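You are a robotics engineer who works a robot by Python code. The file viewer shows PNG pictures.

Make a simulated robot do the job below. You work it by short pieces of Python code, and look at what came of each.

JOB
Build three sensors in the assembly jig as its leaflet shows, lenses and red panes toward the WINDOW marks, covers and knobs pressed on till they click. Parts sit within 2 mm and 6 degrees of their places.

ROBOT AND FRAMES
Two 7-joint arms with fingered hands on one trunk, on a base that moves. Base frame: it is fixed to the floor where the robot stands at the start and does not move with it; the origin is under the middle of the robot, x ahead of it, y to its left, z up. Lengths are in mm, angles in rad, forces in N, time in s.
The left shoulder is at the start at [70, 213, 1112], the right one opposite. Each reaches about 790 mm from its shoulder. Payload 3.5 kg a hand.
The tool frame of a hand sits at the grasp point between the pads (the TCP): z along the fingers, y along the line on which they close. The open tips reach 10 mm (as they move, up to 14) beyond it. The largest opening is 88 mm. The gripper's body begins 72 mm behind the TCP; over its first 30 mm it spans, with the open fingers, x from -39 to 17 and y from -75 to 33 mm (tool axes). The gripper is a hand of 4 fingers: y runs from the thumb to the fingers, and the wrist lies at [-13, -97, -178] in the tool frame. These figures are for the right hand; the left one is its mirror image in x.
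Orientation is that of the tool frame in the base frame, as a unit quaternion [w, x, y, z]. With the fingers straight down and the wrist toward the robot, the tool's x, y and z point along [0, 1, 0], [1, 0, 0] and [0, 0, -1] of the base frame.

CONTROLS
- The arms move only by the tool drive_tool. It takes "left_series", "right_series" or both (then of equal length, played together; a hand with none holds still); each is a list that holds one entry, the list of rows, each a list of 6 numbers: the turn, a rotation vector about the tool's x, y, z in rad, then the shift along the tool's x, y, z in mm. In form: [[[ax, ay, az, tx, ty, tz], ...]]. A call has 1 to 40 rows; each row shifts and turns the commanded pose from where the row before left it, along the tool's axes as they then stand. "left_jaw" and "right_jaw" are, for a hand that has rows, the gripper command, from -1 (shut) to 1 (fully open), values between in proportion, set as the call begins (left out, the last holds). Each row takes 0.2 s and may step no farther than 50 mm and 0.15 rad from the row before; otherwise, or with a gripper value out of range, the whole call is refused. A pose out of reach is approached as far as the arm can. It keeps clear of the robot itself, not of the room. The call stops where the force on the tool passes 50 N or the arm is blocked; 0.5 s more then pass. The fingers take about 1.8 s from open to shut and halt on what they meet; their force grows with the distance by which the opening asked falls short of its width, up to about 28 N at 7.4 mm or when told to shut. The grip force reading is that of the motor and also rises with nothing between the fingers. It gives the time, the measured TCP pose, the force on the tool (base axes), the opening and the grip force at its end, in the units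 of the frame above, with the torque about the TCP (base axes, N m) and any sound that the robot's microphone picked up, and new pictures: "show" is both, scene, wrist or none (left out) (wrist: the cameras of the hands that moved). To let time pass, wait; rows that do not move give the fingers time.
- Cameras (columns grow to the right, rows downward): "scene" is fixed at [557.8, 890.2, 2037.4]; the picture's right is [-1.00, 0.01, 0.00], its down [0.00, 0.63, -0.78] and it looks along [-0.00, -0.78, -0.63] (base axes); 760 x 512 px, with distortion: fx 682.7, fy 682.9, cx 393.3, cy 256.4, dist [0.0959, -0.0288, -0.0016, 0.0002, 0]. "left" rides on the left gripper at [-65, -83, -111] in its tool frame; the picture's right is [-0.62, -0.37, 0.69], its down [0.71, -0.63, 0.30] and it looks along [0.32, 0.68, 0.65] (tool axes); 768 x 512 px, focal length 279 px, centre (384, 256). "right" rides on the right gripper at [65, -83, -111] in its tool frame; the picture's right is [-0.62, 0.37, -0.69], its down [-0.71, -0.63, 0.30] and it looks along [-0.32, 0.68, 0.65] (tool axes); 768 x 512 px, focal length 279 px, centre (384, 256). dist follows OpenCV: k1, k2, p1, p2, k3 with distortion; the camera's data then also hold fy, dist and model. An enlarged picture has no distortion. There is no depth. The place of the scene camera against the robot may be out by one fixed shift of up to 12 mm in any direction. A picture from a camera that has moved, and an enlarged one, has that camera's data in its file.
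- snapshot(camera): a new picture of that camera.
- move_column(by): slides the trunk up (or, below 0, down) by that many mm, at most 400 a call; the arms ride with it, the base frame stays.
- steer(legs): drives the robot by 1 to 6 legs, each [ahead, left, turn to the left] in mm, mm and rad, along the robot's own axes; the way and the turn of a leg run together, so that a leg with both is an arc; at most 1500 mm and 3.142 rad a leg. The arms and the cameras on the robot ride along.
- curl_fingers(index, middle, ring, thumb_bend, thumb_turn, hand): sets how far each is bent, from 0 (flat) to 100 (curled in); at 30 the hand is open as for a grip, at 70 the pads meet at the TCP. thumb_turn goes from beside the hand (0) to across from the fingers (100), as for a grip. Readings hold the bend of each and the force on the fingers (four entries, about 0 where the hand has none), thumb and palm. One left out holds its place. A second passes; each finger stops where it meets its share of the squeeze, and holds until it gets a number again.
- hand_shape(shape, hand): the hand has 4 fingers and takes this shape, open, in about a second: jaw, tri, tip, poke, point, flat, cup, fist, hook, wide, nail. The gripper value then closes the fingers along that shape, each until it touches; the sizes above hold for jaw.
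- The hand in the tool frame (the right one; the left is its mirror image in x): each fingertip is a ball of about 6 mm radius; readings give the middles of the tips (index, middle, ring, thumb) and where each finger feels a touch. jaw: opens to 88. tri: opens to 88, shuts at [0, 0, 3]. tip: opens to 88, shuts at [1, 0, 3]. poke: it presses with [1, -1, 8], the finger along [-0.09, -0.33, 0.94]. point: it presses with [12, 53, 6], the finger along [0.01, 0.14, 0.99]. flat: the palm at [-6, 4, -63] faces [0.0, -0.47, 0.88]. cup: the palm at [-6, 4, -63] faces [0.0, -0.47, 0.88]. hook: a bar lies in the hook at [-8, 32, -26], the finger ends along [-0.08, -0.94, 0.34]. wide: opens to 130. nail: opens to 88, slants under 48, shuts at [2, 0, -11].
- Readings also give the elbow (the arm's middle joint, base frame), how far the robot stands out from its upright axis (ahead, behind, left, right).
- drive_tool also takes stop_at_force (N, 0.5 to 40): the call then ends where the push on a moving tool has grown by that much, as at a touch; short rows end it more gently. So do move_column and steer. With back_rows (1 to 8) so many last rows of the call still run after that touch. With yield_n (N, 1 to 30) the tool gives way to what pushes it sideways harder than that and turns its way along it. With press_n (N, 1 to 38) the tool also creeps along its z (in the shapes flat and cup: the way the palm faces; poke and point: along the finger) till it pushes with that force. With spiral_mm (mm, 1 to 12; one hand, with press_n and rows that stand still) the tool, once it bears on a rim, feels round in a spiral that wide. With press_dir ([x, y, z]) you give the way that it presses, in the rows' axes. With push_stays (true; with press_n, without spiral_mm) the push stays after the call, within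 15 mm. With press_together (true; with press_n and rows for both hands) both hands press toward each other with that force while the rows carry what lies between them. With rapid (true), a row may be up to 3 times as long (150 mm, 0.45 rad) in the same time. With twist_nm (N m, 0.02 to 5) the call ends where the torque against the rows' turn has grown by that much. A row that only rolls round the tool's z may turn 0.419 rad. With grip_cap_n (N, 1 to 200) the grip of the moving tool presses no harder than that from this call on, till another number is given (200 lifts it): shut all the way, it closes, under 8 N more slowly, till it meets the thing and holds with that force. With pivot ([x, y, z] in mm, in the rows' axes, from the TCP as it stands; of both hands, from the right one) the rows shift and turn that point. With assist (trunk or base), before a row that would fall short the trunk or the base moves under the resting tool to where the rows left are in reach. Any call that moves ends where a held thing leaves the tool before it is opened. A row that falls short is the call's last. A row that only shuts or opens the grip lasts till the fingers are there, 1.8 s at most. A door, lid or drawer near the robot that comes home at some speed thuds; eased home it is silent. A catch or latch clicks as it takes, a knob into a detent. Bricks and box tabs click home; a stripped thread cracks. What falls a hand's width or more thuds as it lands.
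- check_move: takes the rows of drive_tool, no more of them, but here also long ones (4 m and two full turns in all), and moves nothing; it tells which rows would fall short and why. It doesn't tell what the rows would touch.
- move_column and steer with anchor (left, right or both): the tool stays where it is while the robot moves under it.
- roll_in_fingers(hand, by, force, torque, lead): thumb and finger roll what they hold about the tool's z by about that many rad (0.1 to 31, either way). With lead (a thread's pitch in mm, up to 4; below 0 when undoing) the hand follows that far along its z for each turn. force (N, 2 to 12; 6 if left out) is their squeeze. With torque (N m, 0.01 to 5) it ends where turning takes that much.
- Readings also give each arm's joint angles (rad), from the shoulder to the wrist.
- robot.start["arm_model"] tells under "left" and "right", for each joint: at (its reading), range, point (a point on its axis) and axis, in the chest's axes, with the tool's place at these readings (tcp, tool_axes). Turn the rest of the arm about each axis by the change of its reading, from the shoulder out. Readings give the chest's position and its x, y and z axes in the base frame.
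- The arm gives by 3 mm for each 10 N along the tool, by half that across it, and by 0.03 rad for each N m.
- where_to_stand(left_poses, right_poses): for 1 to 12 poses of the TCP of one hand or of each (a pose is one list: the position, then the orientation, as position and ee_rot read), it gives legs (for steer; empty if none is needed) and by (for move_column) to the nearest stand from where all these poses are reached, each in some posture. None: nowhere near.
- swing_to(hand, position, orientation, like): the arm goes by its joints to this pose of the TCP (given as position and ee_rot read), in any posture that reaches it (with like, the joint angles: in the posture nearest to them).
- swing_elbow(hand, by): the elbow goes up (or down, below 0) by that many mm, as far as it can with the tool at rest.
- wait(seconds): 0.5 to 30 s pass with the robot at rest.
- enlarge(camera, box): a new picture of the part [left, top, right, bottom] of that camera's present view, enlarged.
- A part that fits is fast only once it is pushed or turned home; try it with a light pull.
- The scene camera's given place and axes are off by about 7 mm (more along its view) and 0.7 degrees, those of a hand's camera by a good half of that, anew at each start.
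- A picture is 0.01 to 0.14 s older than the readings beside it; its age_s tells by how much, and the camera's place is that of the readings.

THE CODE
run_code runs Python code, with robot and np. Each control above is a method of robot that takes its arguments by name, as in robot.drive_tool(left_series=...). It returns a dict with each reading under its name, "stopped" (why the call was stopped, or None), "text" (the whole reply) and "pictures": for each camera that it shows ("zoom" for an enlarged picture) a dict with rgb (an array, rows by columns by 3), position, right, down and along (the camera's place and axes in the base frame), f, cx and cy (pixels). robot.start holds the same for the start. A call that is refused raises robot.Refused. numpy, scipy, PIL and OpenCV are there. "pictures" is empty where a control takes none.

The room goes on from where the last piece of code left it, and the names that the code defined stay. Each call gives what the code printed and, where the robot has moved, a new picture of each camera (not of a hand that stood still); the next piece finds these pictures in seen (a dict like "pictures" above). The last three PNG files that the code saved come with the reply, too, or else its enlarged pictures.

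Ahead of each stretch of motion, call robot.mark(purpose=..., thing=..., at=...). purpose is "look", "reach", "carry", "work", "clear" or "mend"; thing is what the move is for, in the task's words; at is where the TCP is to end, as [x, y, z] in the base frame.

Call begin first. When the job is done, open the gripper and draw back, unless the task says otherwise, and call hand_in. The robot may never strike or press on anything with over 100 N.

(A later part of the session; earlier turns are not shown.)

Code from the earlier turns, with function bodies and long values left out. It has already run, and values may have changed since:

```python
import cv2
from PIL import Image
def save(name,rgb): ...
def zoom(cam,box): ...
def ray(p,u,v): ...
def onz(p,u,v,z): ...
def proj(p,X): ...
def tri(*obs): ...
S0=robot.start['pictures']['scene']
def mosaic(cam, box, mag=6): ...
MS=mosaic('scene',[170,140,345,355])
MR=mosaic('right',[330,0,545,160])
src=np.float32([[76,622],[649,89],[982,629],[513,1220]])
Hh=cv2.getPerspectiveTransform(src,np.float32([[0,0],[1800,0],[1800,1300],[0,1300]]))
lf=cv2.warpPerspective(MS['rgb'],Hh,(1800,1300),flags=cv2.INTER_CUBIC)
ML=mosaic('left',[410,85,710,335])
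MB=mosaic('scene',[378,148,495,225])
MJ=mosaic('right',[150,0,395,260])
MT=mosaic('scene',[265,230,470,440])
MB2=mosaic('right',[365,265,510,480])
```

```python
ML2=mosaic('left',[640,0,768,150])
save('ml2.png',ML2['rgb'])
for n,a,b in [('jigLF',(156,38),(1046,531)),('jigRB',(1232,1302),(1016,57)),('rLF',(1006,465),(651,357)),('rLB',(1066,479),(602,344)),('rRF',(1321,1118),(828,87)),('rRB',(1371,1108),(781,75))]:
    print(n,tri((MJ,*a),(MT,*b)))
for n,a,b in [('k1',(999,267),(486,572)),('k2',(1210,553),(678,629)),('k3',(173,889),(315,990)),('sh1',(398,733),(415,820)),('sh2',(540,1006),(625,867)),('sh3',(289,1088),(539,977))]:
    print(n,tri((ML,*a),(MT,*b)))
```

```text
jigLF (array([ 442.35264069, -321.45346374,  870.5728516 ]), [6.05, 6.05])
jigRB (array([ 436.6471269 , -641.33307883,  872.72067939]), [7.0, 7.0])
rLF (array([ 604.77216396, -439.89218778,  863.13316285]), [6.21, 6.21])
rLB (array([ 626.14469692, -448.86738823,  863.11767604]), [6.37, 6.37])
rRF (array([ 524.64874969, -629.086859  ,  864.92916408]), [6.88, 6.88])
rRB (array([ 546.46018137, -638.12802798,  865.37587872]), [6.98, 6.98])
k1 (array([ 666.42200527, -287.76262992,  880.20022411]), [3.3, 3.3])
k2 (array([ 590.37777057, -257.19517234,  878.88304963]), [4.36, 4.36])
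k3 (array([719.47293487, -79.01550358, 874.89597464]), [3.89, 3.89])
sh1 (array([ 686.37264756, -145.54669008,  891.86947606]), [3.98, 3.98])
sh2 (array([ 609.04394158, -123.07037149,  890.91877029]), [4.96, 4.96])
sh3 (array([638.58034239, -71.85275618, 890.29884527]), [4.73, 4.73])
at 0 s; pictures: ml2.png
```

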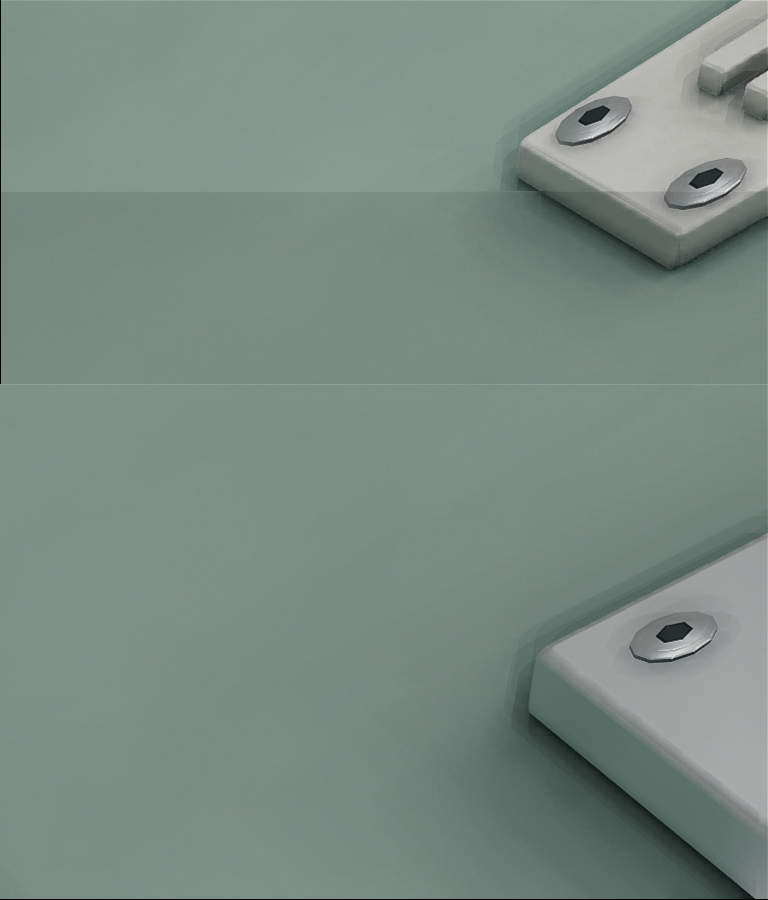

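```python
from scipy.spatial.transform import Rotation as Rot
from scipy.optimize import least_squares
np.set_printoptions(precision=2,suppress=True,linewidth=160)
def camR(p): 
    M=np.array([p['right'],p['down'],p['along']],float).T
    U,_,Vt=np.linalg.svd(M); return U@Vt
def corr(p,c):
    q=dict(p); R=camR(p); q['position']=np.array(p['position'])+R@c[:3]
    R2=R@Rot.from_rotvec(c[3:6]).as_matrix(); q['right'],q['down'],q['along']=R2.T
    return q
obs0={ 'jLF':[('r',MJ,156,38),('s',MT,1046,531)],'jRB':[('r',MJ,1232,1302),('s',MT,1016,57)],'jLB':[('r',MJ,704,216),('l',ML2,673,633)],'jRF':[('r',MJ,841,1422)],
 'rLF':[('r',MJ,1006,465),('s',MT,651,357),('l',ML2,706,180)],'rLB':[('r',MJ,1066,479),('s',MT,602,344),('l',ML2,594,117)],'rRF':[('r',MJ,1321,1118),('s',MT,828,87)],'rRB':[('r',MJ,1371,1108),('s',MT,781,75)],
 'k1':[('l',ML,999,267),('s',MT,486,572)],'k2':[('l',ML,1210,553),('s',MT,678,629)],'k3':[('l',ML,173,889),('s',MT,315,990)],
 'sh1':[('l',ML,398,733),('s',MT,415,820)],'sh2':[('l',ML,540,1006),('s',MT,625,867)],'sh3':[('l',ML,289,1088),('s',MT,539,977)],
 'lfBR':[('r',MR,461,862),('s',MS,967,628)],'lfBL':[('l',ML,311,163),('s',MS,516,1191)],'lfTR':[('r',MR,1146,487),('s',MS,675,157)]}
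names=list(obs0)
X0=np.array([tri(*[o[1:] for o in obs0[n]])[0] if len(obs0[n])>1 else onz(*obs0[n][0][1:],870) for n in names])
def res(x):
    C={'l':x[0:6],'r':x[6:12],'s':x[12:18]};X=x[18:].reshape(-1,3);r=[]
    for n,P in zip(names,X):
        for c,p,u,v in obs0[n]: r+=list((proj(corr(p,C[c]),P)-[u,v])/1.0)
    for c in 'lr': r+=list(C[c][:3]/2.5)+list(C[c][3:]/0.005)
    r+=list(C['s'][:3]/8)+list(C['s'][3:]/0.009)
    for g in (['jLF','jRB','jLB','jRF'],['rLF','rLB','rRF','rRB'],['k1','k2','k3'],['sh1','sh2','sh3']):
        z=np.array([X[names.index(n),2] for n in g]); r+=list((z-z.mean())/0.15)
    return np.array(r)
s=least_squares(res,np.r_[np.zeros(18),X0.ravel()],x_scale='jac')
C0={'l':s.x[0:6],'r':s.x[6:12],'s':s.x[12:18]}
for c in C0: print(c,C0[c][:3],np.degrees(C0[c][3:]))
P0=dict(zip(names,s.x[18:].reshape(-1,3)))
for n in names: print(n,P0[n])
print(s.cost)
d=P0['jLF']+P0['jLB']-P0['jRF']-P0['jRB']; th=np.arctan2(-d[0],d[1]); print(np.degrees(th))
JC=(P0['jLF']+P0['jLB']+P0['jRF']+P0['jRB'])/4; print(JC)
def Rz(a): return np.array([[np.cos(a),-np.sin(a),0],[np.sin(a),np.cos(a),0],[0,0,1]])
def ortho(p,c,ang,z,xr,yr,s):
    # top view: up = +X, left = +Y of the frame at c turned by ang
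    xs=np.arange(xr[1],xr[0],-1/s);ys=np.arange(yr[1],yr[0],-1/s)
    G=np.stack(np.meshgrid(xs,ys,indexing='ij')+[np.zeros((len(xs),len(ys)))] if isinstance(np.meshgrid(xs,ys),list) else list(np.meshgrid(xs,ys,indexing='ij'))+[np.zeros((len(xs),len(ys)))],-1)
    W=G@Rz(ang).T+np.array([c[0],c[1],z])
    uv=proj(p,W).astype(np.float32)
    return cv2.remap(p['rgb'],uv[...,0],uv[...,1],cv2.INTER_CUBIC)
MSall=mosaic('scene',[115,135,545,490],3)
o=ortho(corr(MSall,C0['s']),JC,th,JC[2]-5,(-200,500),(-650,650),1.3)
for X in range(-200,500,100): cv2.line(o,(0,int((500-X)*1.3)),(o.shape[1],int((500-X)*1.3)),(255,255,0),1); cv2.putText(o,str(X),(2,int((500-X)*1.3)-3),0,.5,(255,255,0))
for Y in range(-600,650,100): cv2.line(o,(int((650-Y)*1.3),0),(int((650-Y)*1.3),o.shape[0]),(255,255,0),1); cv2.putText(o,str(Y),(int((650-Y)*1.3)+2,14),0,.5,(255,255,0))
save('top.png',o)
```

```text
l [ 0.22  0.09 -2.93] [ 0.27  0.15 -0.18]
r [-0.96 -0.87  2.09] [ 0.14 -0.31  0.22]
s [-5.19  2.87 -4.12] [ 0.27 -0.2  -0.01]
jLF [ 448.76 -321.03  872.16]
jRB [ 444.63 -643.    872.08]
jLB [ 558.44 -367.17  872.11]
jRF [ 334.44 -597.31  872.12]
rLF [ 612.58 -439.33  863.78]
rLB [ 634.52 -448.38  863.79]
rRF [ 533.56 -630.61  863.83]
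rRB [ 555.87 -639.88  863.87]
k1 [ 676.96 -299.4   870.84]
k2 [ 598.33 -267.14  870.79]
k3 [728.04 -83.07 870.82]
sh1 [ 695.28 -151.11  886.81]
sh2 [ 616.21 -127.97  886.79]
sh3 [645.8  -75.64 886.8 ]
lfBR [ 735.83 -628.52  866.13]
lfBL [ 890.47 -260.45  866.54]
lfTR [ 855.79 -679.53 1091.33]
7.420215666739538
-22.4496969204946
[ 446.57 -482.13  872.12]
at 0 s; pictures: top.png
```

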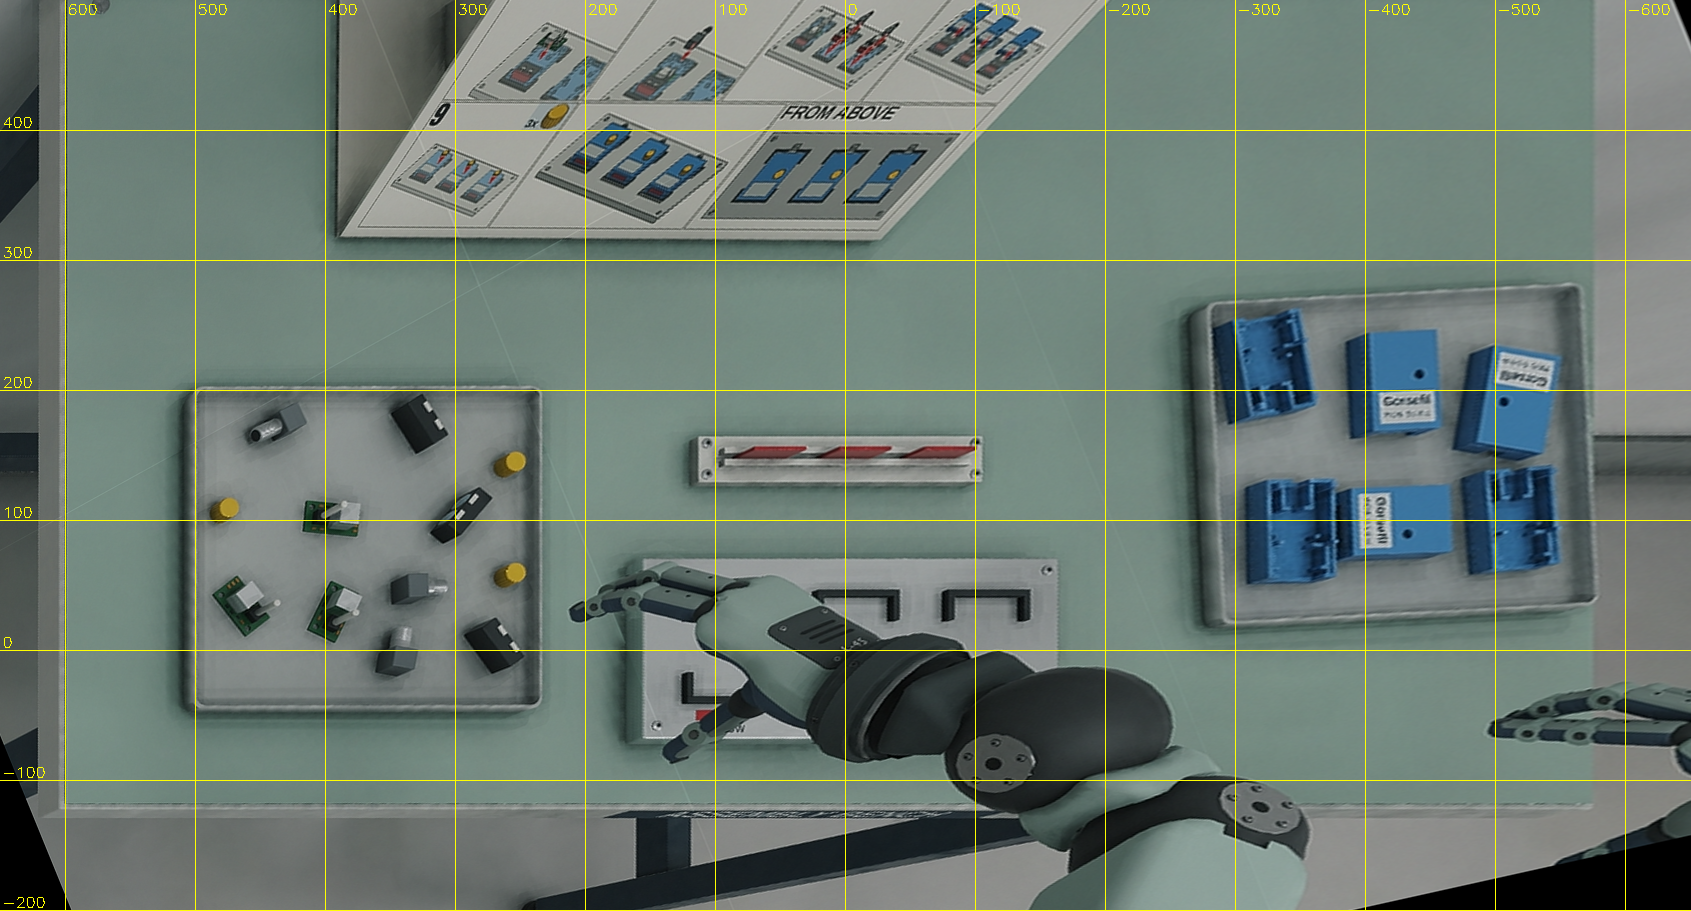

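```python
AM=robot.start['arm_model']
def rodr(a,t):
    K=np.array([[0,-a[2],a[1]],[a[2],0,-a[0]],[-a[1],a[0],0]]); return np.eye(3)+np.sin(t)*K+(1-np.cos(t))*K@K
class Arm:
    def __init__(s,h):
        m=AM[h]; s.at=np.array(m['at']); s.rng=np.array(m['range']); s.pt=np.array(m['point']); s.ax=np.array(m['axis']); s.ax/=np.linalg.norm(s.ax,axis=1)[:,None]
        s.tcp=np.array(m['tcp']); U,_,Vt=np.linalg.svd(np.array(m['tool_axes']).T); s.R=U@Vt
    def fk(s,q):
        R=np.eye(3);t=np.zeros(3);P=[];A=[]
        for i in range(7):
            P.append(R@s.pt[i]+t);A.append(R@s.ax[i])
            Ri=rodr(s.ax[i],q[i]-s.at[i]); t=t+R@(s.pt[i]-Ri@s.pt[i]); R=R@Ri
        return R@s.tcp+t,R@s.R,np.array(P),np.array(A)
    def ik(s,p,R,q0,it=60,center=0.0):
        q=np.array(q0,float); mid=s.rng.mean(1); half=(s.rng[:,1]-s.rng[:,0])/2
        for k in range(it):
            t,Rt,P,A=s.fk(q)
            e=np.r_[(p-t)/300,Rot.from_matrix(R@Rt.T).as_rotvec()]
            J=np.r_[np.cross(A,t-P).T/300,A.T]
            w=np.ones(7)
            for _ in range(3):
                Jw=J*w; Ji=Jw.T@np.linalg.inv(Jw@Jw.T+1e-3*np.eye(6)); dq=w*(Ji@e)
                if center and k<it-8:
                    g=-((q-mid)/half)**5*center; dq+=w*((np.eye(7)-Ji@Jw)@g)
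                m=np.abs(dq).max(); dq*=min(1,0.3/(m+1e-9))
                bad=((q+dq<s.rng[:,0])|(q+dq>s.rng[:,1]))&(w>0)
                if not bad.any(): break
                w[bad]=0
            q=np.clip(q+dq,s.rng[:,0],s.rng[:,1])
            if not center and np.linalg.norm(e)<1e-3: break
        t,Rt,P,A=s.fk(q)
        err=np.linalg.norm(np.r_[(p-t)/300,Rot.from_matrix(R@Rt.T).as_rotvec()])
        return q,err,np.minimum(q-s.rng[:,0],s.rng[:,1]-q).min(),P
ARM={h:Arm(h) for h in('left','right')}
def Rdown(psi): return np.array([[-np.sin(psi),np.cos(psi),0],[np.cos(psi),np.sin(psi),0],[0,0,-1.]]).T
def yawrange(h,p,z0=None):
    a=ARM[h]; out={}
    q0,e,m,P=a.ik(p,Rdown(0),a.at,60,0.3)
    for sg in(1,-1):
        q=q0.copy()
        for d in range(0,271,15):
            q,e,m,P=a.ik(p,Rdown(np.radians(sg*d)),q,20,0.3)
            if e>0.01: break
            out[sg*d]=(m,q.copy(),P[3])
    return out
import time
t0=time.time()
for dist,dz in[(400,0),(460,0),(400,100),(460,100),(400,-100)]:
    print('dist',dist,'dz',dz)
    for h,n,X,Y in[('left','jigL',0,100),('left','jigR',0,-100),('left','L2',103,300),('left','bd',35,467),('left','pl',175,437),('right','jigL',0,100),('right','jigR',0,-100),('right','B1',215,-315),('right','C2',192,-503)]:
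        o=yawrange(h,np.array([dist+X,Y,885-1111.5-dz]))
        k=sorted(o); g=[d for d in k if o[d][0]>0.15]
        print(' ',h,n,(k[0],k[-1]) if k else None,(g[0],g[-1]) if g else None)
print(time.time()-t0)
```

```text
dist 400 dz 0
  left jigL (-195, 195) (-180, 180)
  left jigR (-165, 0) (-150, -15)
  left L2 (-225, 240) (-195, 225)
  left bd (-195, 270) (-180, 255)
  left pl (-75, 135) (-75, 135)
  right jigL (0, 180) (15, 150)
  right jigR (-195, 195) (-180, 180)
  right B1 (-120, 75) (-120, 75)
  right C2 (-105, 30) (-105, 30)
dist 460 dz 0
  left jigL (-210, 120) (-195, 60)
  left jigR (-165, 15) (-135, -15)
  left L2 (-135, 165) (-120, 150)
  left bd (-135, 195) (-105, 180)
  left pl (-45, 90) (-45, 90)
  right jigL (-15, 165) (15, 135)
  right jigR (-120, 210) (-60, 195)
  right B1 (-75, 45) (-75, 45)
  right C2 (-75, 0) (-75, 0)
dist 400 dz 100
  left jigL (-195, 195) (-165, 180)
  left jigR (-165, 0) (-135, -15)
  left L2 (-225, 255) (-210, 240)
  left bd (-195, 270) (-180, 255)
  left pl (-60, 120) (-60, 120)
  right jigL (0, 165) (15, 135)
  right jigR (-195, 195) (-180, 165)
  right B1 (-105, 75) (-105, 75)
  right C2 (-105, 30) (-105, 30)
dist 460 dz 100
  left jigL (-210, 120) (-180, 45)
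  left jigR (-150, 0) (-135, -15)
  left L2 (-105, 150) (-105, 150)
  left bd (-105, 180) (-105, 180)
  left pl (-30, 90) (-30, 90)
  right jigL (-15, 150) (15, 135)
  right jigR (-210, 210) (-195, 180)
  right B1 (-75, 30) (-75, 30)
  right C2 (-60, 0) (-60, 0)
dist 400 dz -100
  left jigL (-210, 195) (-195, 180)
  left jigR (-195, 15) (-165, -15)
  left L2 (-225, 240) (-210, 240)
  left bd (-195, 270) (-120, 195)
  left pl (-75, 135) (-75, 135)
  right jigL (-15, 195) (0, 165)
  right jigR (-195, 210) (-180, 195)
  right B1 (-120, 75) (-120, 75)
  right C2 (-105, 30) (-105, 30)
13.453231811523438
at 0 s; pictures: none, as the robot has not moved
```

```python
z=zoom('scene',[560,230,760,400]); save('a.png',np.clip(z['rgb']*1.5,0,255))
z=zoom('scene',[440,370,760,512]); save('b.png',np.clip(z['rgb']*1.5,0,255))
Sc=corr(S0,C0['s'])
for zz in(0,300,600,900,1100): print(zz,onz(Sc,738,268,zz),onz(Sc,722,305,zz))
def J2W(X,Y,z=0): return np.r_[(JC+Rz(th)@np.array([X,Y,0]))[:2],z]
def W2J(p): 
    v=Rz(th).T@(np.array(p)-JC); v[2]=p[2]; return v
print(W2J(onz(Sc,487,363,0)),W2J(onz(Sc,372,500,700)))
def quat(R):
    x,y,z,w=Rot.from_matrix(R).as_quat(); return [w,x,y,z]
def pose(X,Y,z,psi): return [float(v) for v in list(J2W(X,Y,z))+quat(Rdown(th+np.radians(psi)))]
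r=robot.where_to_stand(left_poses=[pose(0,100,890,-90),pose(0,-100,890,-90),pose(0,-100,890,0),pose(0,0,890,0),pose(175,437,880,20),pose(47,335,880,-180),pose(174,333,880,35),pose(103,300,880,135),pose(101,397,880,180)],
  right_poses=[pose(215,-315,880,-80),pose(192,-503,880,-98),pose(100,-503,880,-90),pose(92,-335,880,90),pose(0,100,890,90),pose(0,-100,890,-90),pose(0,100,890,0)])
print(r['text'])
```

```text
0 [-1018.79 -1564.54     0.  ] [ -855.02 -1315.22    -0.  ]
300 [ -785.91 -1202.41   300.  ] [-646.25 -989.8   300.  ]
600 [-553.04 -840.29  600.  ] [-437.49 -664.38  600.  ]
900 [-320.16 -478.17  900.  ] [-228.72 -338.97  900.  ]
1100 [-164.91 -236.75 1100.  ] [ -89.54 -122.02 1100.  ]
[ -50.56 -555.33    0.  ] [-56.59 562.92 700.  ]
legs: None
by: None
at 0 s; pictures: scene, a.png, b.png
```

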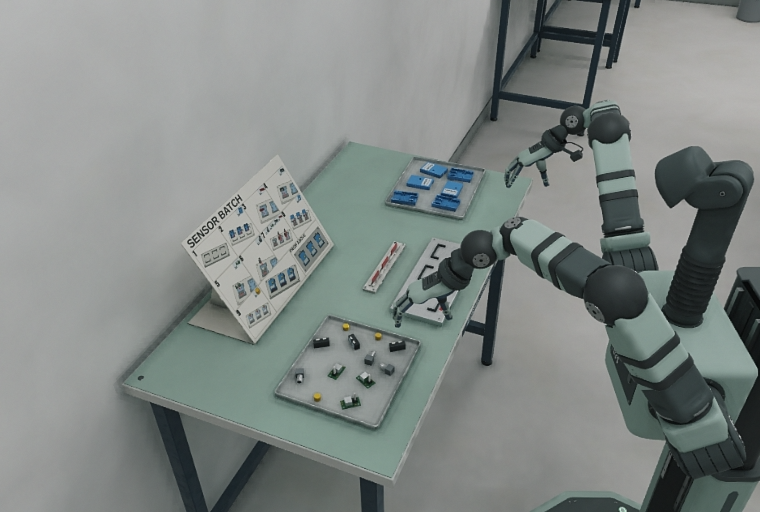

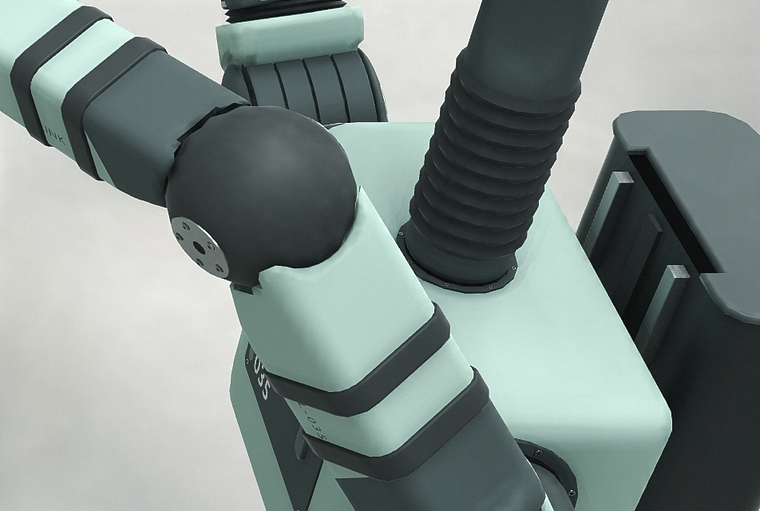

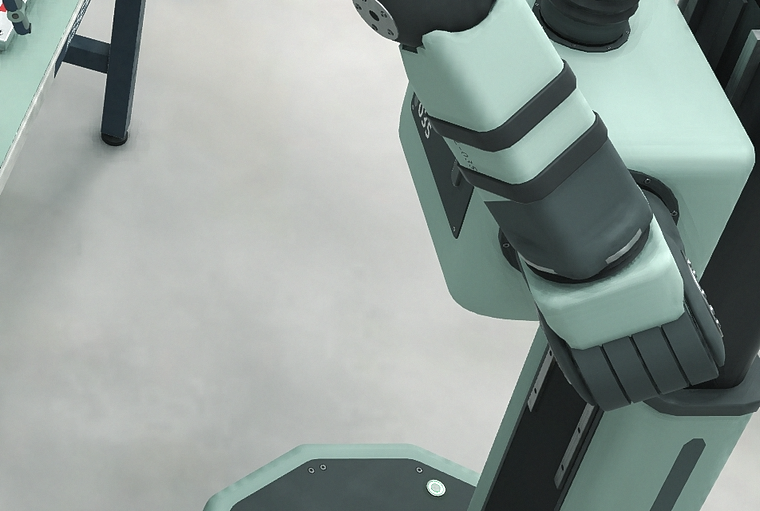

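```python
def margin(h,p,psi):
    a=ARM[h]; q,e,m,P=a.ik(p,Rdown(0),a.at,25,0.3)
    n=int(np.ceil(abs(psi)/30))
    for d in np.linspace(0,psi,n+1)[1:]:
        q,e,m,P=a.ik(p,Rdown(np.radians(d)),q,12 if d!=psi else 30,0.3)
    return (m if e<0.005 else -e*5)
need=[('right',215,-315,-80),('right',92,-335,90),('right',100,-503,-90),('right',205,-415,-90),('right',192,-503,-98),('right',0,100,90),('right',0,-100,-90),('right',0,0,0),('right',150,0,0),
 ('left',175,437,20),('left',47,335,-180),('left',0,347,-98),('left',0,-100,-90),('left',0,-100,0),('left',0,0,0),('left',174,333,35),('left',174,333,125),('left',103,300,135),('left',103,300,-135),('left',101,397,180),('left',101,397,-180),('left',30,395,-110),('left',35,467,-55)]
print([n[1:] for n in need])
for dist in(370,400,430):
  for Y0 in(-60,-30,0):
    for dz in(-60,0):
        print(dist,Y0,dz,np.array([margin(h,np.array([dist+X,Y-Y0,890-1111.5-dz]),ps) for h,X,Y,ps in need]))
```

```text
[(215, -315, -80), (92, -335, 90), (100, -503, -90), (205, -415, -90), (192, -503, -98), (0, 100, 90), (0, -100, -90), (0, 0, 0), (150, 0, 0), (175, 437, 20), (47, 335, -180), (0, 347, -98), (0, -100, -90), (0, -100, 0), (0, 0, 0), (174, 333, 35), (174, 333, 125), (103, 300, 135), (103, 300, -135), (101, 397, 180), (101, 397, -180), (30, 395, -110), (35, 467, -55)]
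370 -60 -60 [0.25 0.54 0.37 0.31 0.38 0.46 0.02 0.15 0.15 0.51 0.2  0.18 0.47 0.25 0.06 0.43 0.32 0.35 0.35 0.23 0.07 0.5  0.18]
370 -60 0 [0.28 0.62 0.46 0.36 0.44 0.44 0.   0.09 0.15 0.68 0.21 0.32 0.47 0.15 0.07 0.52 0.36 0.41 0.47 0.32 0.17 0.63 0.41]
370 -30 -60 [0.29 0.55 0.36 0.33 0.42 0.55 0.11 0.22 0.2  0.48 0.22 0.15 0.53 0.16 0.14 0.45 0.26 0.31 0.43 0.27 0.13 0.44 0.16]
370 -30 0 [0.32 0.6  0.46 0.39 0.49 0.53 0.08 0.14 0.2  0.65 0.24 0.3  0.54 0.08 0.15 0.52 0.31 0.37 0.55 0.37 0.24 0.6  0.22]
370 0 -60 [0.32 0.56 0.38 0.35 0.48 0.59 0.19 0.2  0.26 0.47 0.24 0.25 0.6  0.08 0.22 0.46 0.21 0.26 0.49 0.29 0.17 0.39 0.06]
370 0 0 [0.36 0.59 0.49 0.41 0.54 0.6  0.16 0.19 0.27 0.63 0.27 0.3  0.59 0.01 0.24 0.52 0.26 0.33 0.61 0.4  0.3  0.56 0.22]
400 -60 -60 [ 0.19  0.61  0.37  0.28  0.39  0.45  0.    0.17  0.13  0.63  0.31  0.29  0.59  0.27  0.16  0.49  0.32  0.29  0.23  0.09 -0.3  -2.27  0.36]
400 -60 0 [0.22 0.62 0.46 0.32 0.44 0.43 0.   0.1  0.14 0.78 0.25 0.45 0.59 0.2  0.17 0.57 0.35 0.35 0.32 0.17 0.   0.55 0.54]
400 -30 -60 [0.23 0.59 0.38 0.31 0.45 0.53 0.07 0.24 0.18 0.59 0.3  0.28 0.65 0.19 0.24 0.49 0.26 0.24 0.31 0.14 0.   0.53 0.35]
400 -30 0 [0.27 0.61 0.48 0.36 0.49 0.51 0.06 0.17 0.19 0.75 0.25 0.44 0.65 0.12 0.25 0.56 0.29 0.31 0.4  0.22 0.09 0.64 0.53]
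400 0 -60 [0.27 0.58 0.41 0.35 0.52 0.61 0.15 0.29 0.23 0.57 0.3  0.32 0.61 0.1  0.32 0.49 0.2  0.19 0.37 0.17 0.04 0.5  0.27]
400 0 0 [0.31 0.6  0.51 0.4  0.55 0.58 0.13 0.22 0.23 0.72 0.27 0.44 0.57 0.05 0.3  0.55 0.23 0.26 0.48 0.25 0.14 0.65 0.41]
430 -60 -60 [ 0.13  0.61  0.38  0.27  0.43  0.41 -0.48  0.17  0.1   0.73  0.15  0.42  0.71  0.29  0.27  0.54  0.34  0.26  0.08 -0.4  -0.61  0.35  0.52]
430 -60 0 [ 0.16  0.62  0.45  0.3   0.46  0.4  -0.39  0.13  0.12  0.86  0.27  0.57  0.71  0.23  0.28  0.62  0.31  0.31  0.16 -0.25 -0.36  0.45  0.68]
430 -30 -60 [ 0.18  0.6   0.4   0.32  0.51  0.5   0.02  0.25  0.14  0.69  0.19  0.39  0.66  0.21  0.34  0.54  0.35  0.21  0.17 -0.07 -0.29  0.46  0.47]
430 -30 0 [ 0.21  0.61  0.48  0.35  0.49  0.48  0.02  0.21  0.16  0.82  0.32  0.55  0.63  0.16  0.35  0.6   0.37  0.25  0.25 -0.06 -0.32  0.56  0.63]
430 0 -60 [ 0.23  0.6   0.44  0.38  0.37  0.58  0.1   0.31  0.19  0.66  0.23  0.4   0.57  0.12  0.4   0.53  0.29  0.15  0.24  0.   -0.39  0.54  0.47]
430 0 0 [ 0.26  0.6   0.52  0.4   0.32  0.55  0.1   0.26  0.21  0.79  0.37  0.56  0.54  0.08  0.34  0.58  0.3   0.2   0.32  0.08 -0.05  0.65  0.64]
at 0 s; pictures: none, as the robot has not moved
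```

```python
tgt=J2W(-395,-5)
x0,y0,h0=robot.start['robot x, y, heading']
dth=th-h0
d=Rz(h0).T[:2,:2]@(tgt[:2]-[x0,y0])
V=np.array([[np.sin(dth)/dth,-(1-np.cos(dth))/dth],[(1-np.cos(dth))/dth,np.sin(dth)/dth]])
leg=np.linalg.solve(V,d); print(tgt,leg,dth)
robot.mark(purpose='reach',thing='assembly jig',at=[float(v) for v in (tgt+Rz(th)@np.array([214.5,-643.8,1053.6]))])
ST=robot.steer(legs=[[float(leg[0]),float(leg[1]),float(dth)]])
print(ST['text'])
```

```text
[  79.59 -335.91    0.  ] [ 145.84 -317.52] -0.39282112733746244
time_s: 2.9
left_position: [520.7, -604.0, 1106.0]
left_ee_rot: [-0.001, 0.833, 0.553, 0.002]
left_wrist_force: [0.4, 0.6, -0.5]
left_ft_torque: [-0.01, 0.04, -0.03]
left_finger_gap: 87.9
left_grip_force: 0.1
left_shape: jaw
left_bend: [30.0, 30.0, 30.0, 30.0, 97.0]
left_finger forces: [0.0, 0.1, 0.0, 0.0, 0.0, 0.0]
left_fingertips: [[-4.9, 49.2, 1.8], [8.6, 49.9, 2.8], [22.8, 50.0, 0.2], [0.3, -50.5, 1.3]]
left_joint angles: [2.594, -0.216, 1.002, 1.36, 0.997, -0.49, 0.042]
left_elbow: [344.0, -304.8, 1344.2]
right_position: [28.4, -1007.5, 1052.4]
right_ee_rot: [-0.003, 0.834, 0.552, 0.002]
right_wrist_force: [0.4, -0.8, 0.9]
right_ft_torque: [0.02, 0.04, -0.01]
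right_finger_gap: 87.5
right_grip_force: 0.1
right_shape: jaw
right_bend: [30.0, 30.0, 30.0, 30.0, 97.0]
right_finger forces: [0.0, 0.0, 0.0, 0.1, 0.0, 0.0]
right_fingertips: [[4.6, 48.8, 1.4], [-8.7, 50.5, 2.1], [-23.0, 50.3, 0.0], [-0.3, -50.1, 1.2]]
right_joint angles: [2.96, 0.686, -1.761, 1.337, -1.382, -0.613, -0.569]
right_elbow: [13.6, -759.2, 1320.4]
trunk travel left (down, up): [-675.0, 165.0]
robot x, y, heading: [81.6, -327.1, -0.403]
stands out: [575.0, 265.0, 272.0, 707.0]
chest position: [82.5, -335.6, 1111.7]
chest axes: [[0.921, -0.3895, -0.0022], [0.3896, 0.921, 0.0035], [0.0006, -0.0041, 1.0]]
at 3 s; pictures: scene, right, left
```

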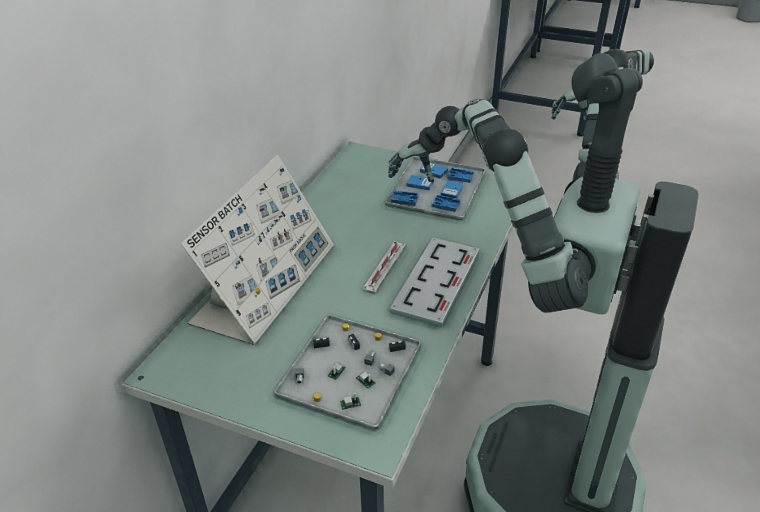

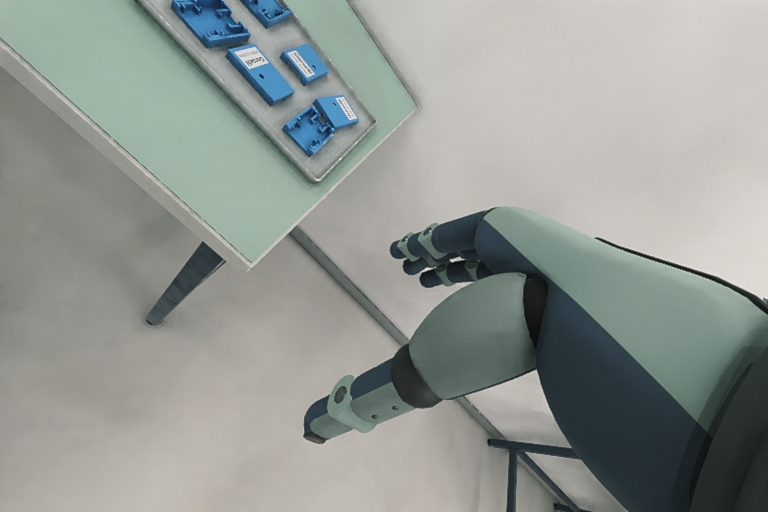

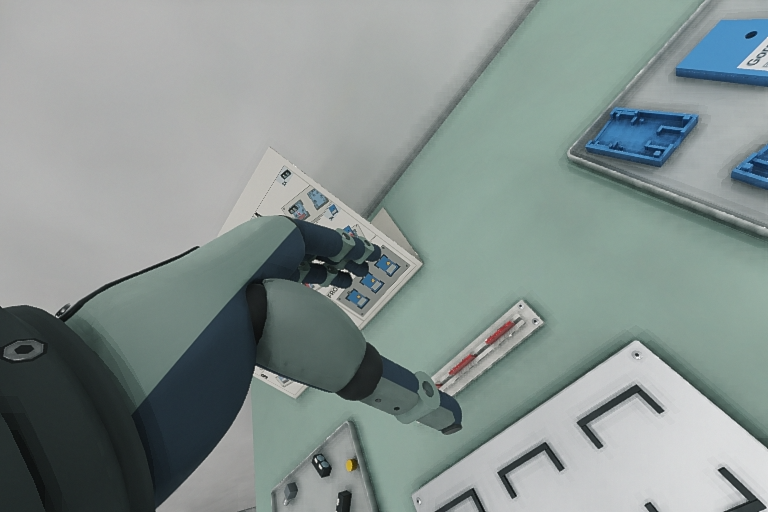

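```python
R1=mosaic('right',[130,0,420,200]); save('r1.png',R1['rgb'])
L1a=mosaic('left',[560,0,768,200]); save('l1a.png',L1a['rgb'])
L1b=mosaic('left',[405,290,768,512],5); save('l1b.png',L1b['rgb'])
```

```text
at 3 s; pictures: r1.png, l1a.png, l1b.png
```

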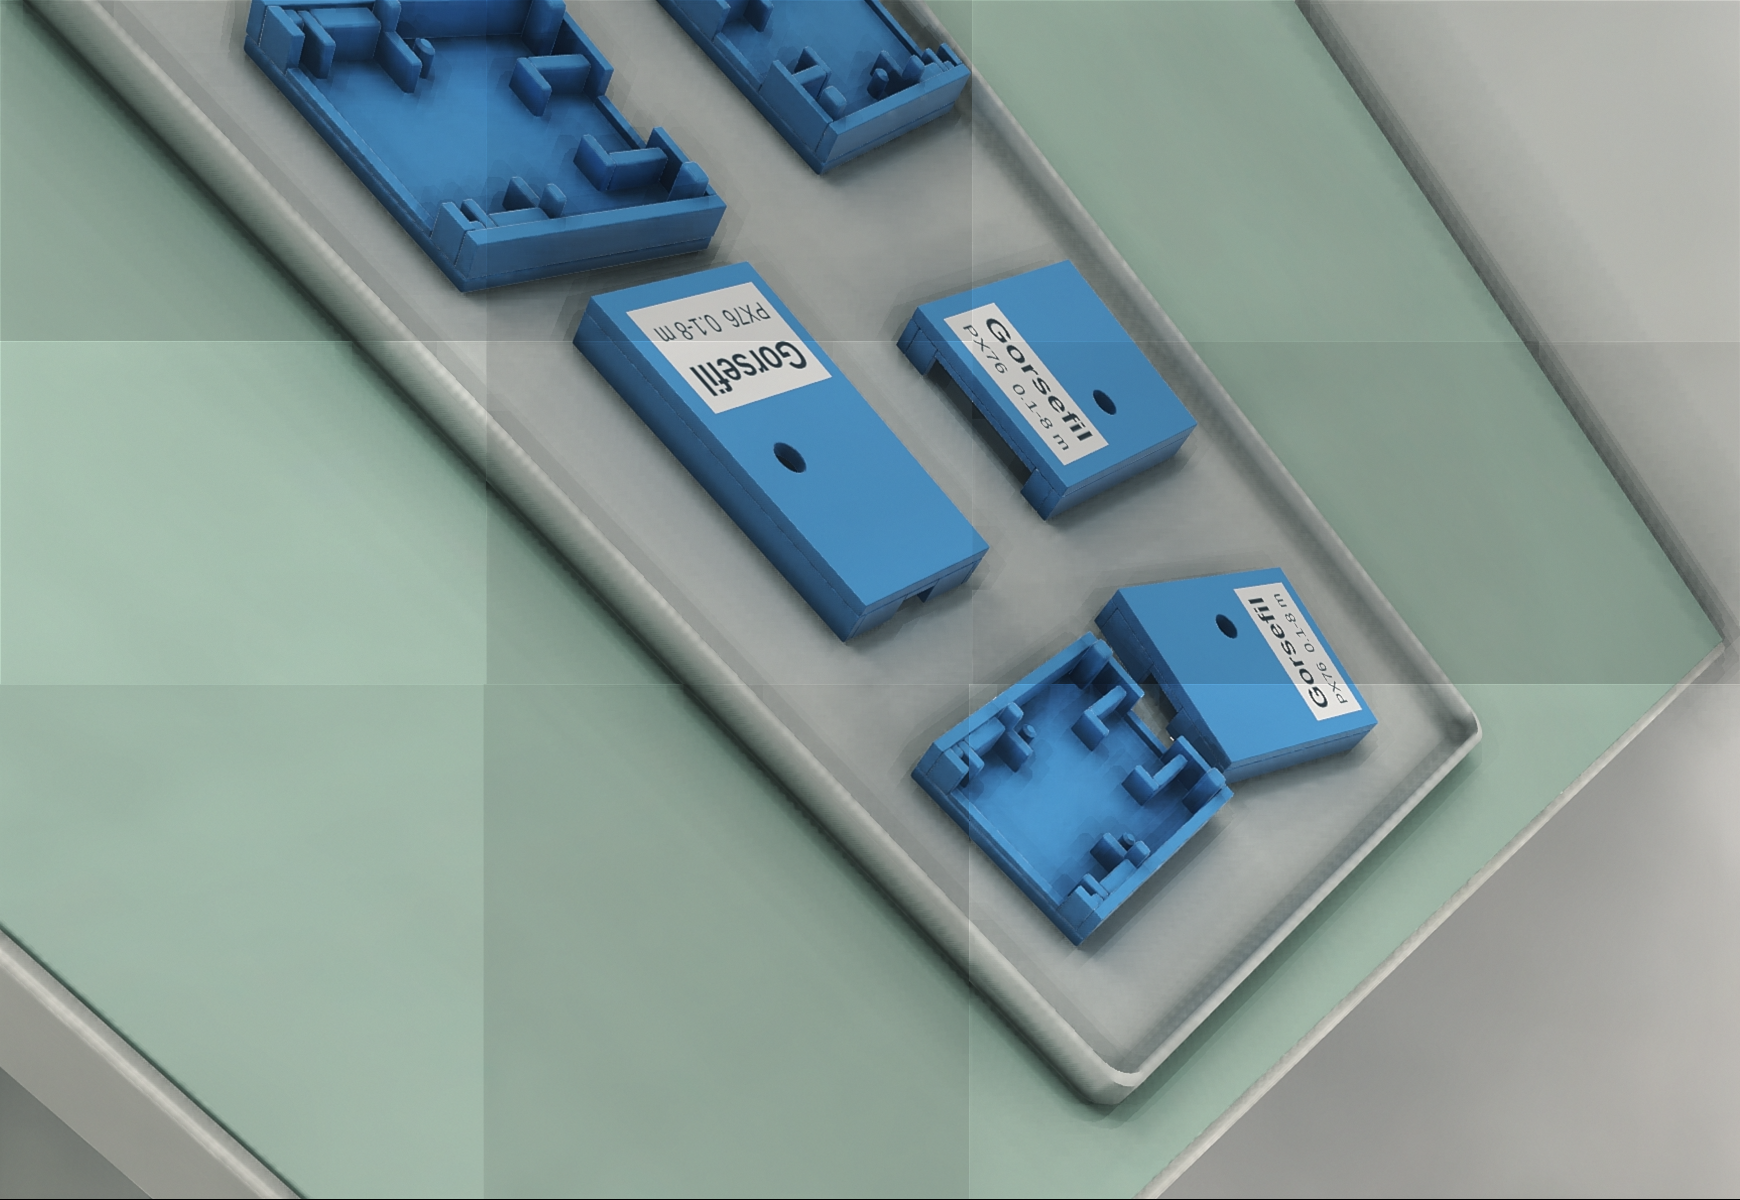

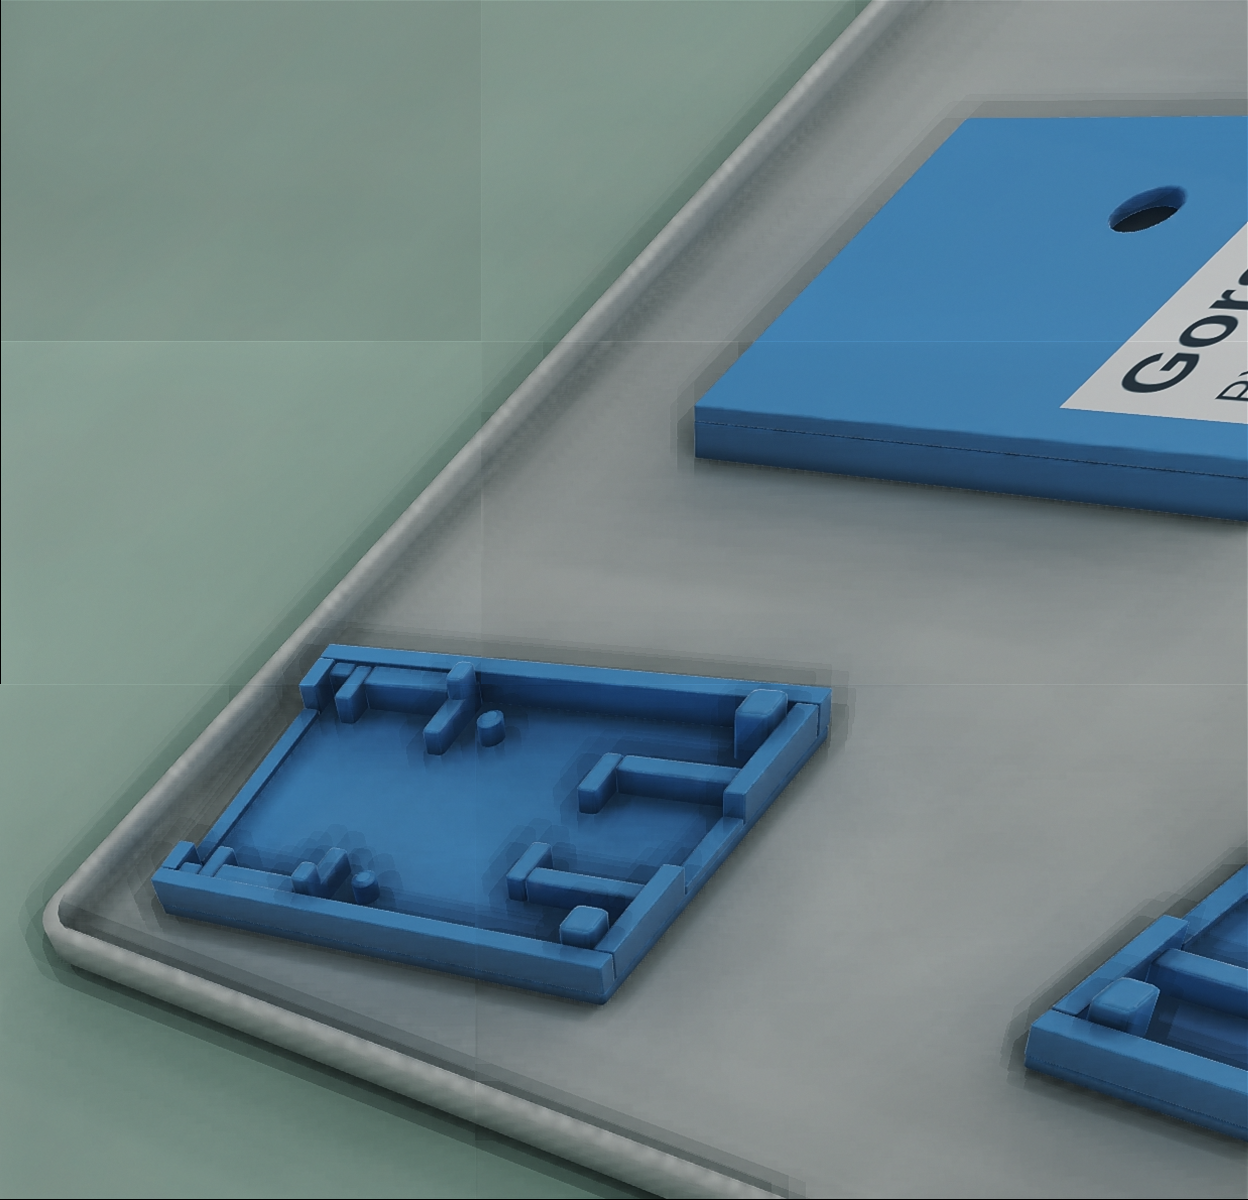

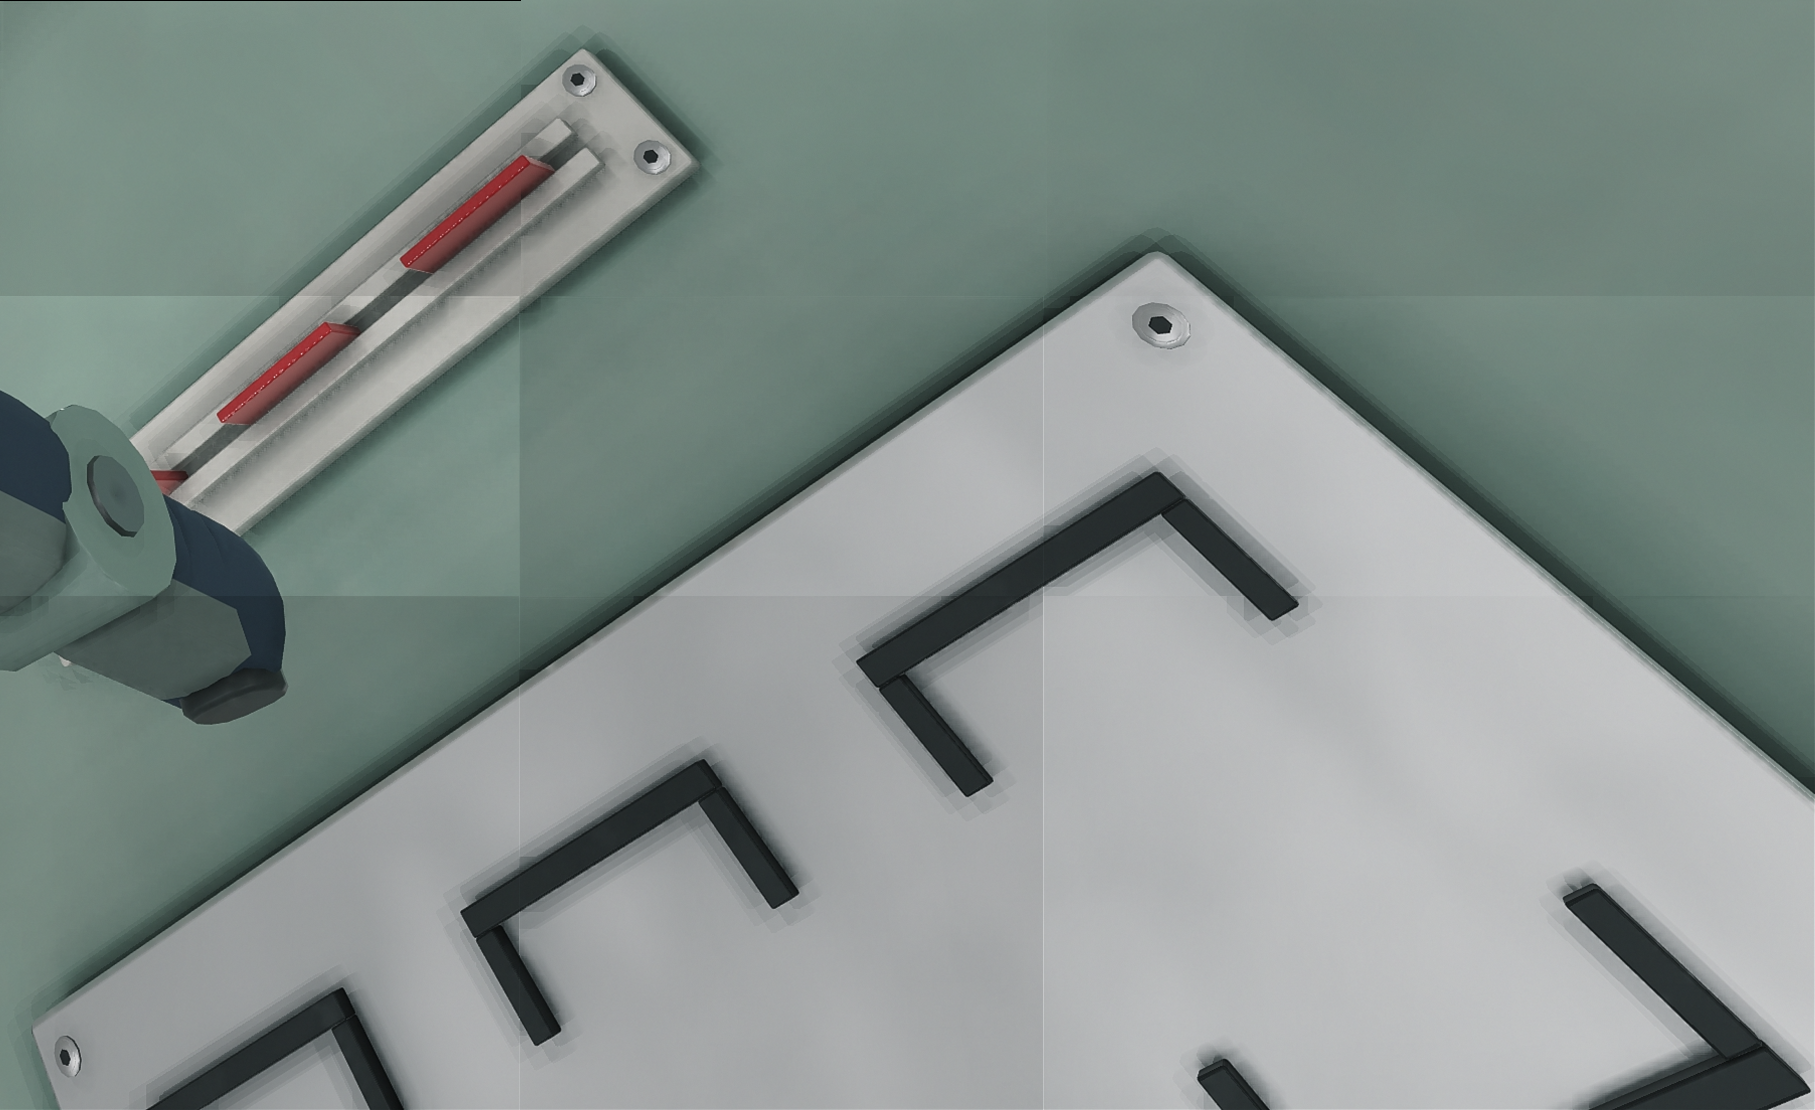

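```python
S1=mosaic('scene',[355,225,490,335]); save('s1.png',np.clip(cv2.resize(S1['rgb'],None,fx=2,fy=2,interpolation=cv2.INTER_CUBIC)*1.3,0,255))
save('mbx.png',np.clip(cv2.resize(MB['rgb'],None,fx=2,fy=2,interpolation=cv2.INTER_CUBIC)*1.3,0,255))
def scaled(p,s):
    q=dict(p);q['f']=p['f']*s;q['cx']=(p['cx']+.5)*s-.5;q['cy']=(p['cy']+.5)*s-.5;q['rgb']=cv2.resize(p['rgb'],None,fx=s,fy=s,interpolation=cv2.INTER_CUBIC);return q
S1x=scaled(S1,2);MBx=scaled(MB,2)
z=zoom('left',[600,100,728,185]);print({k:v for k,v in z.items() if k!='rgb'})
```

```text
{'position': array([ 419.4, -632.1, 1217.1]), 'right': array([-0.58, -0.42, -0.69]), 'down': array([-0.3,  0.9, -0.3]), 'along': array([ 0.75,  0.04, -0.66]), 'f': 1673.8, 'cx': -1296.0, 'cy': 937.0, 'age_s': 0.042}
at 3 s; pictures: s1.png, mbx.png
```

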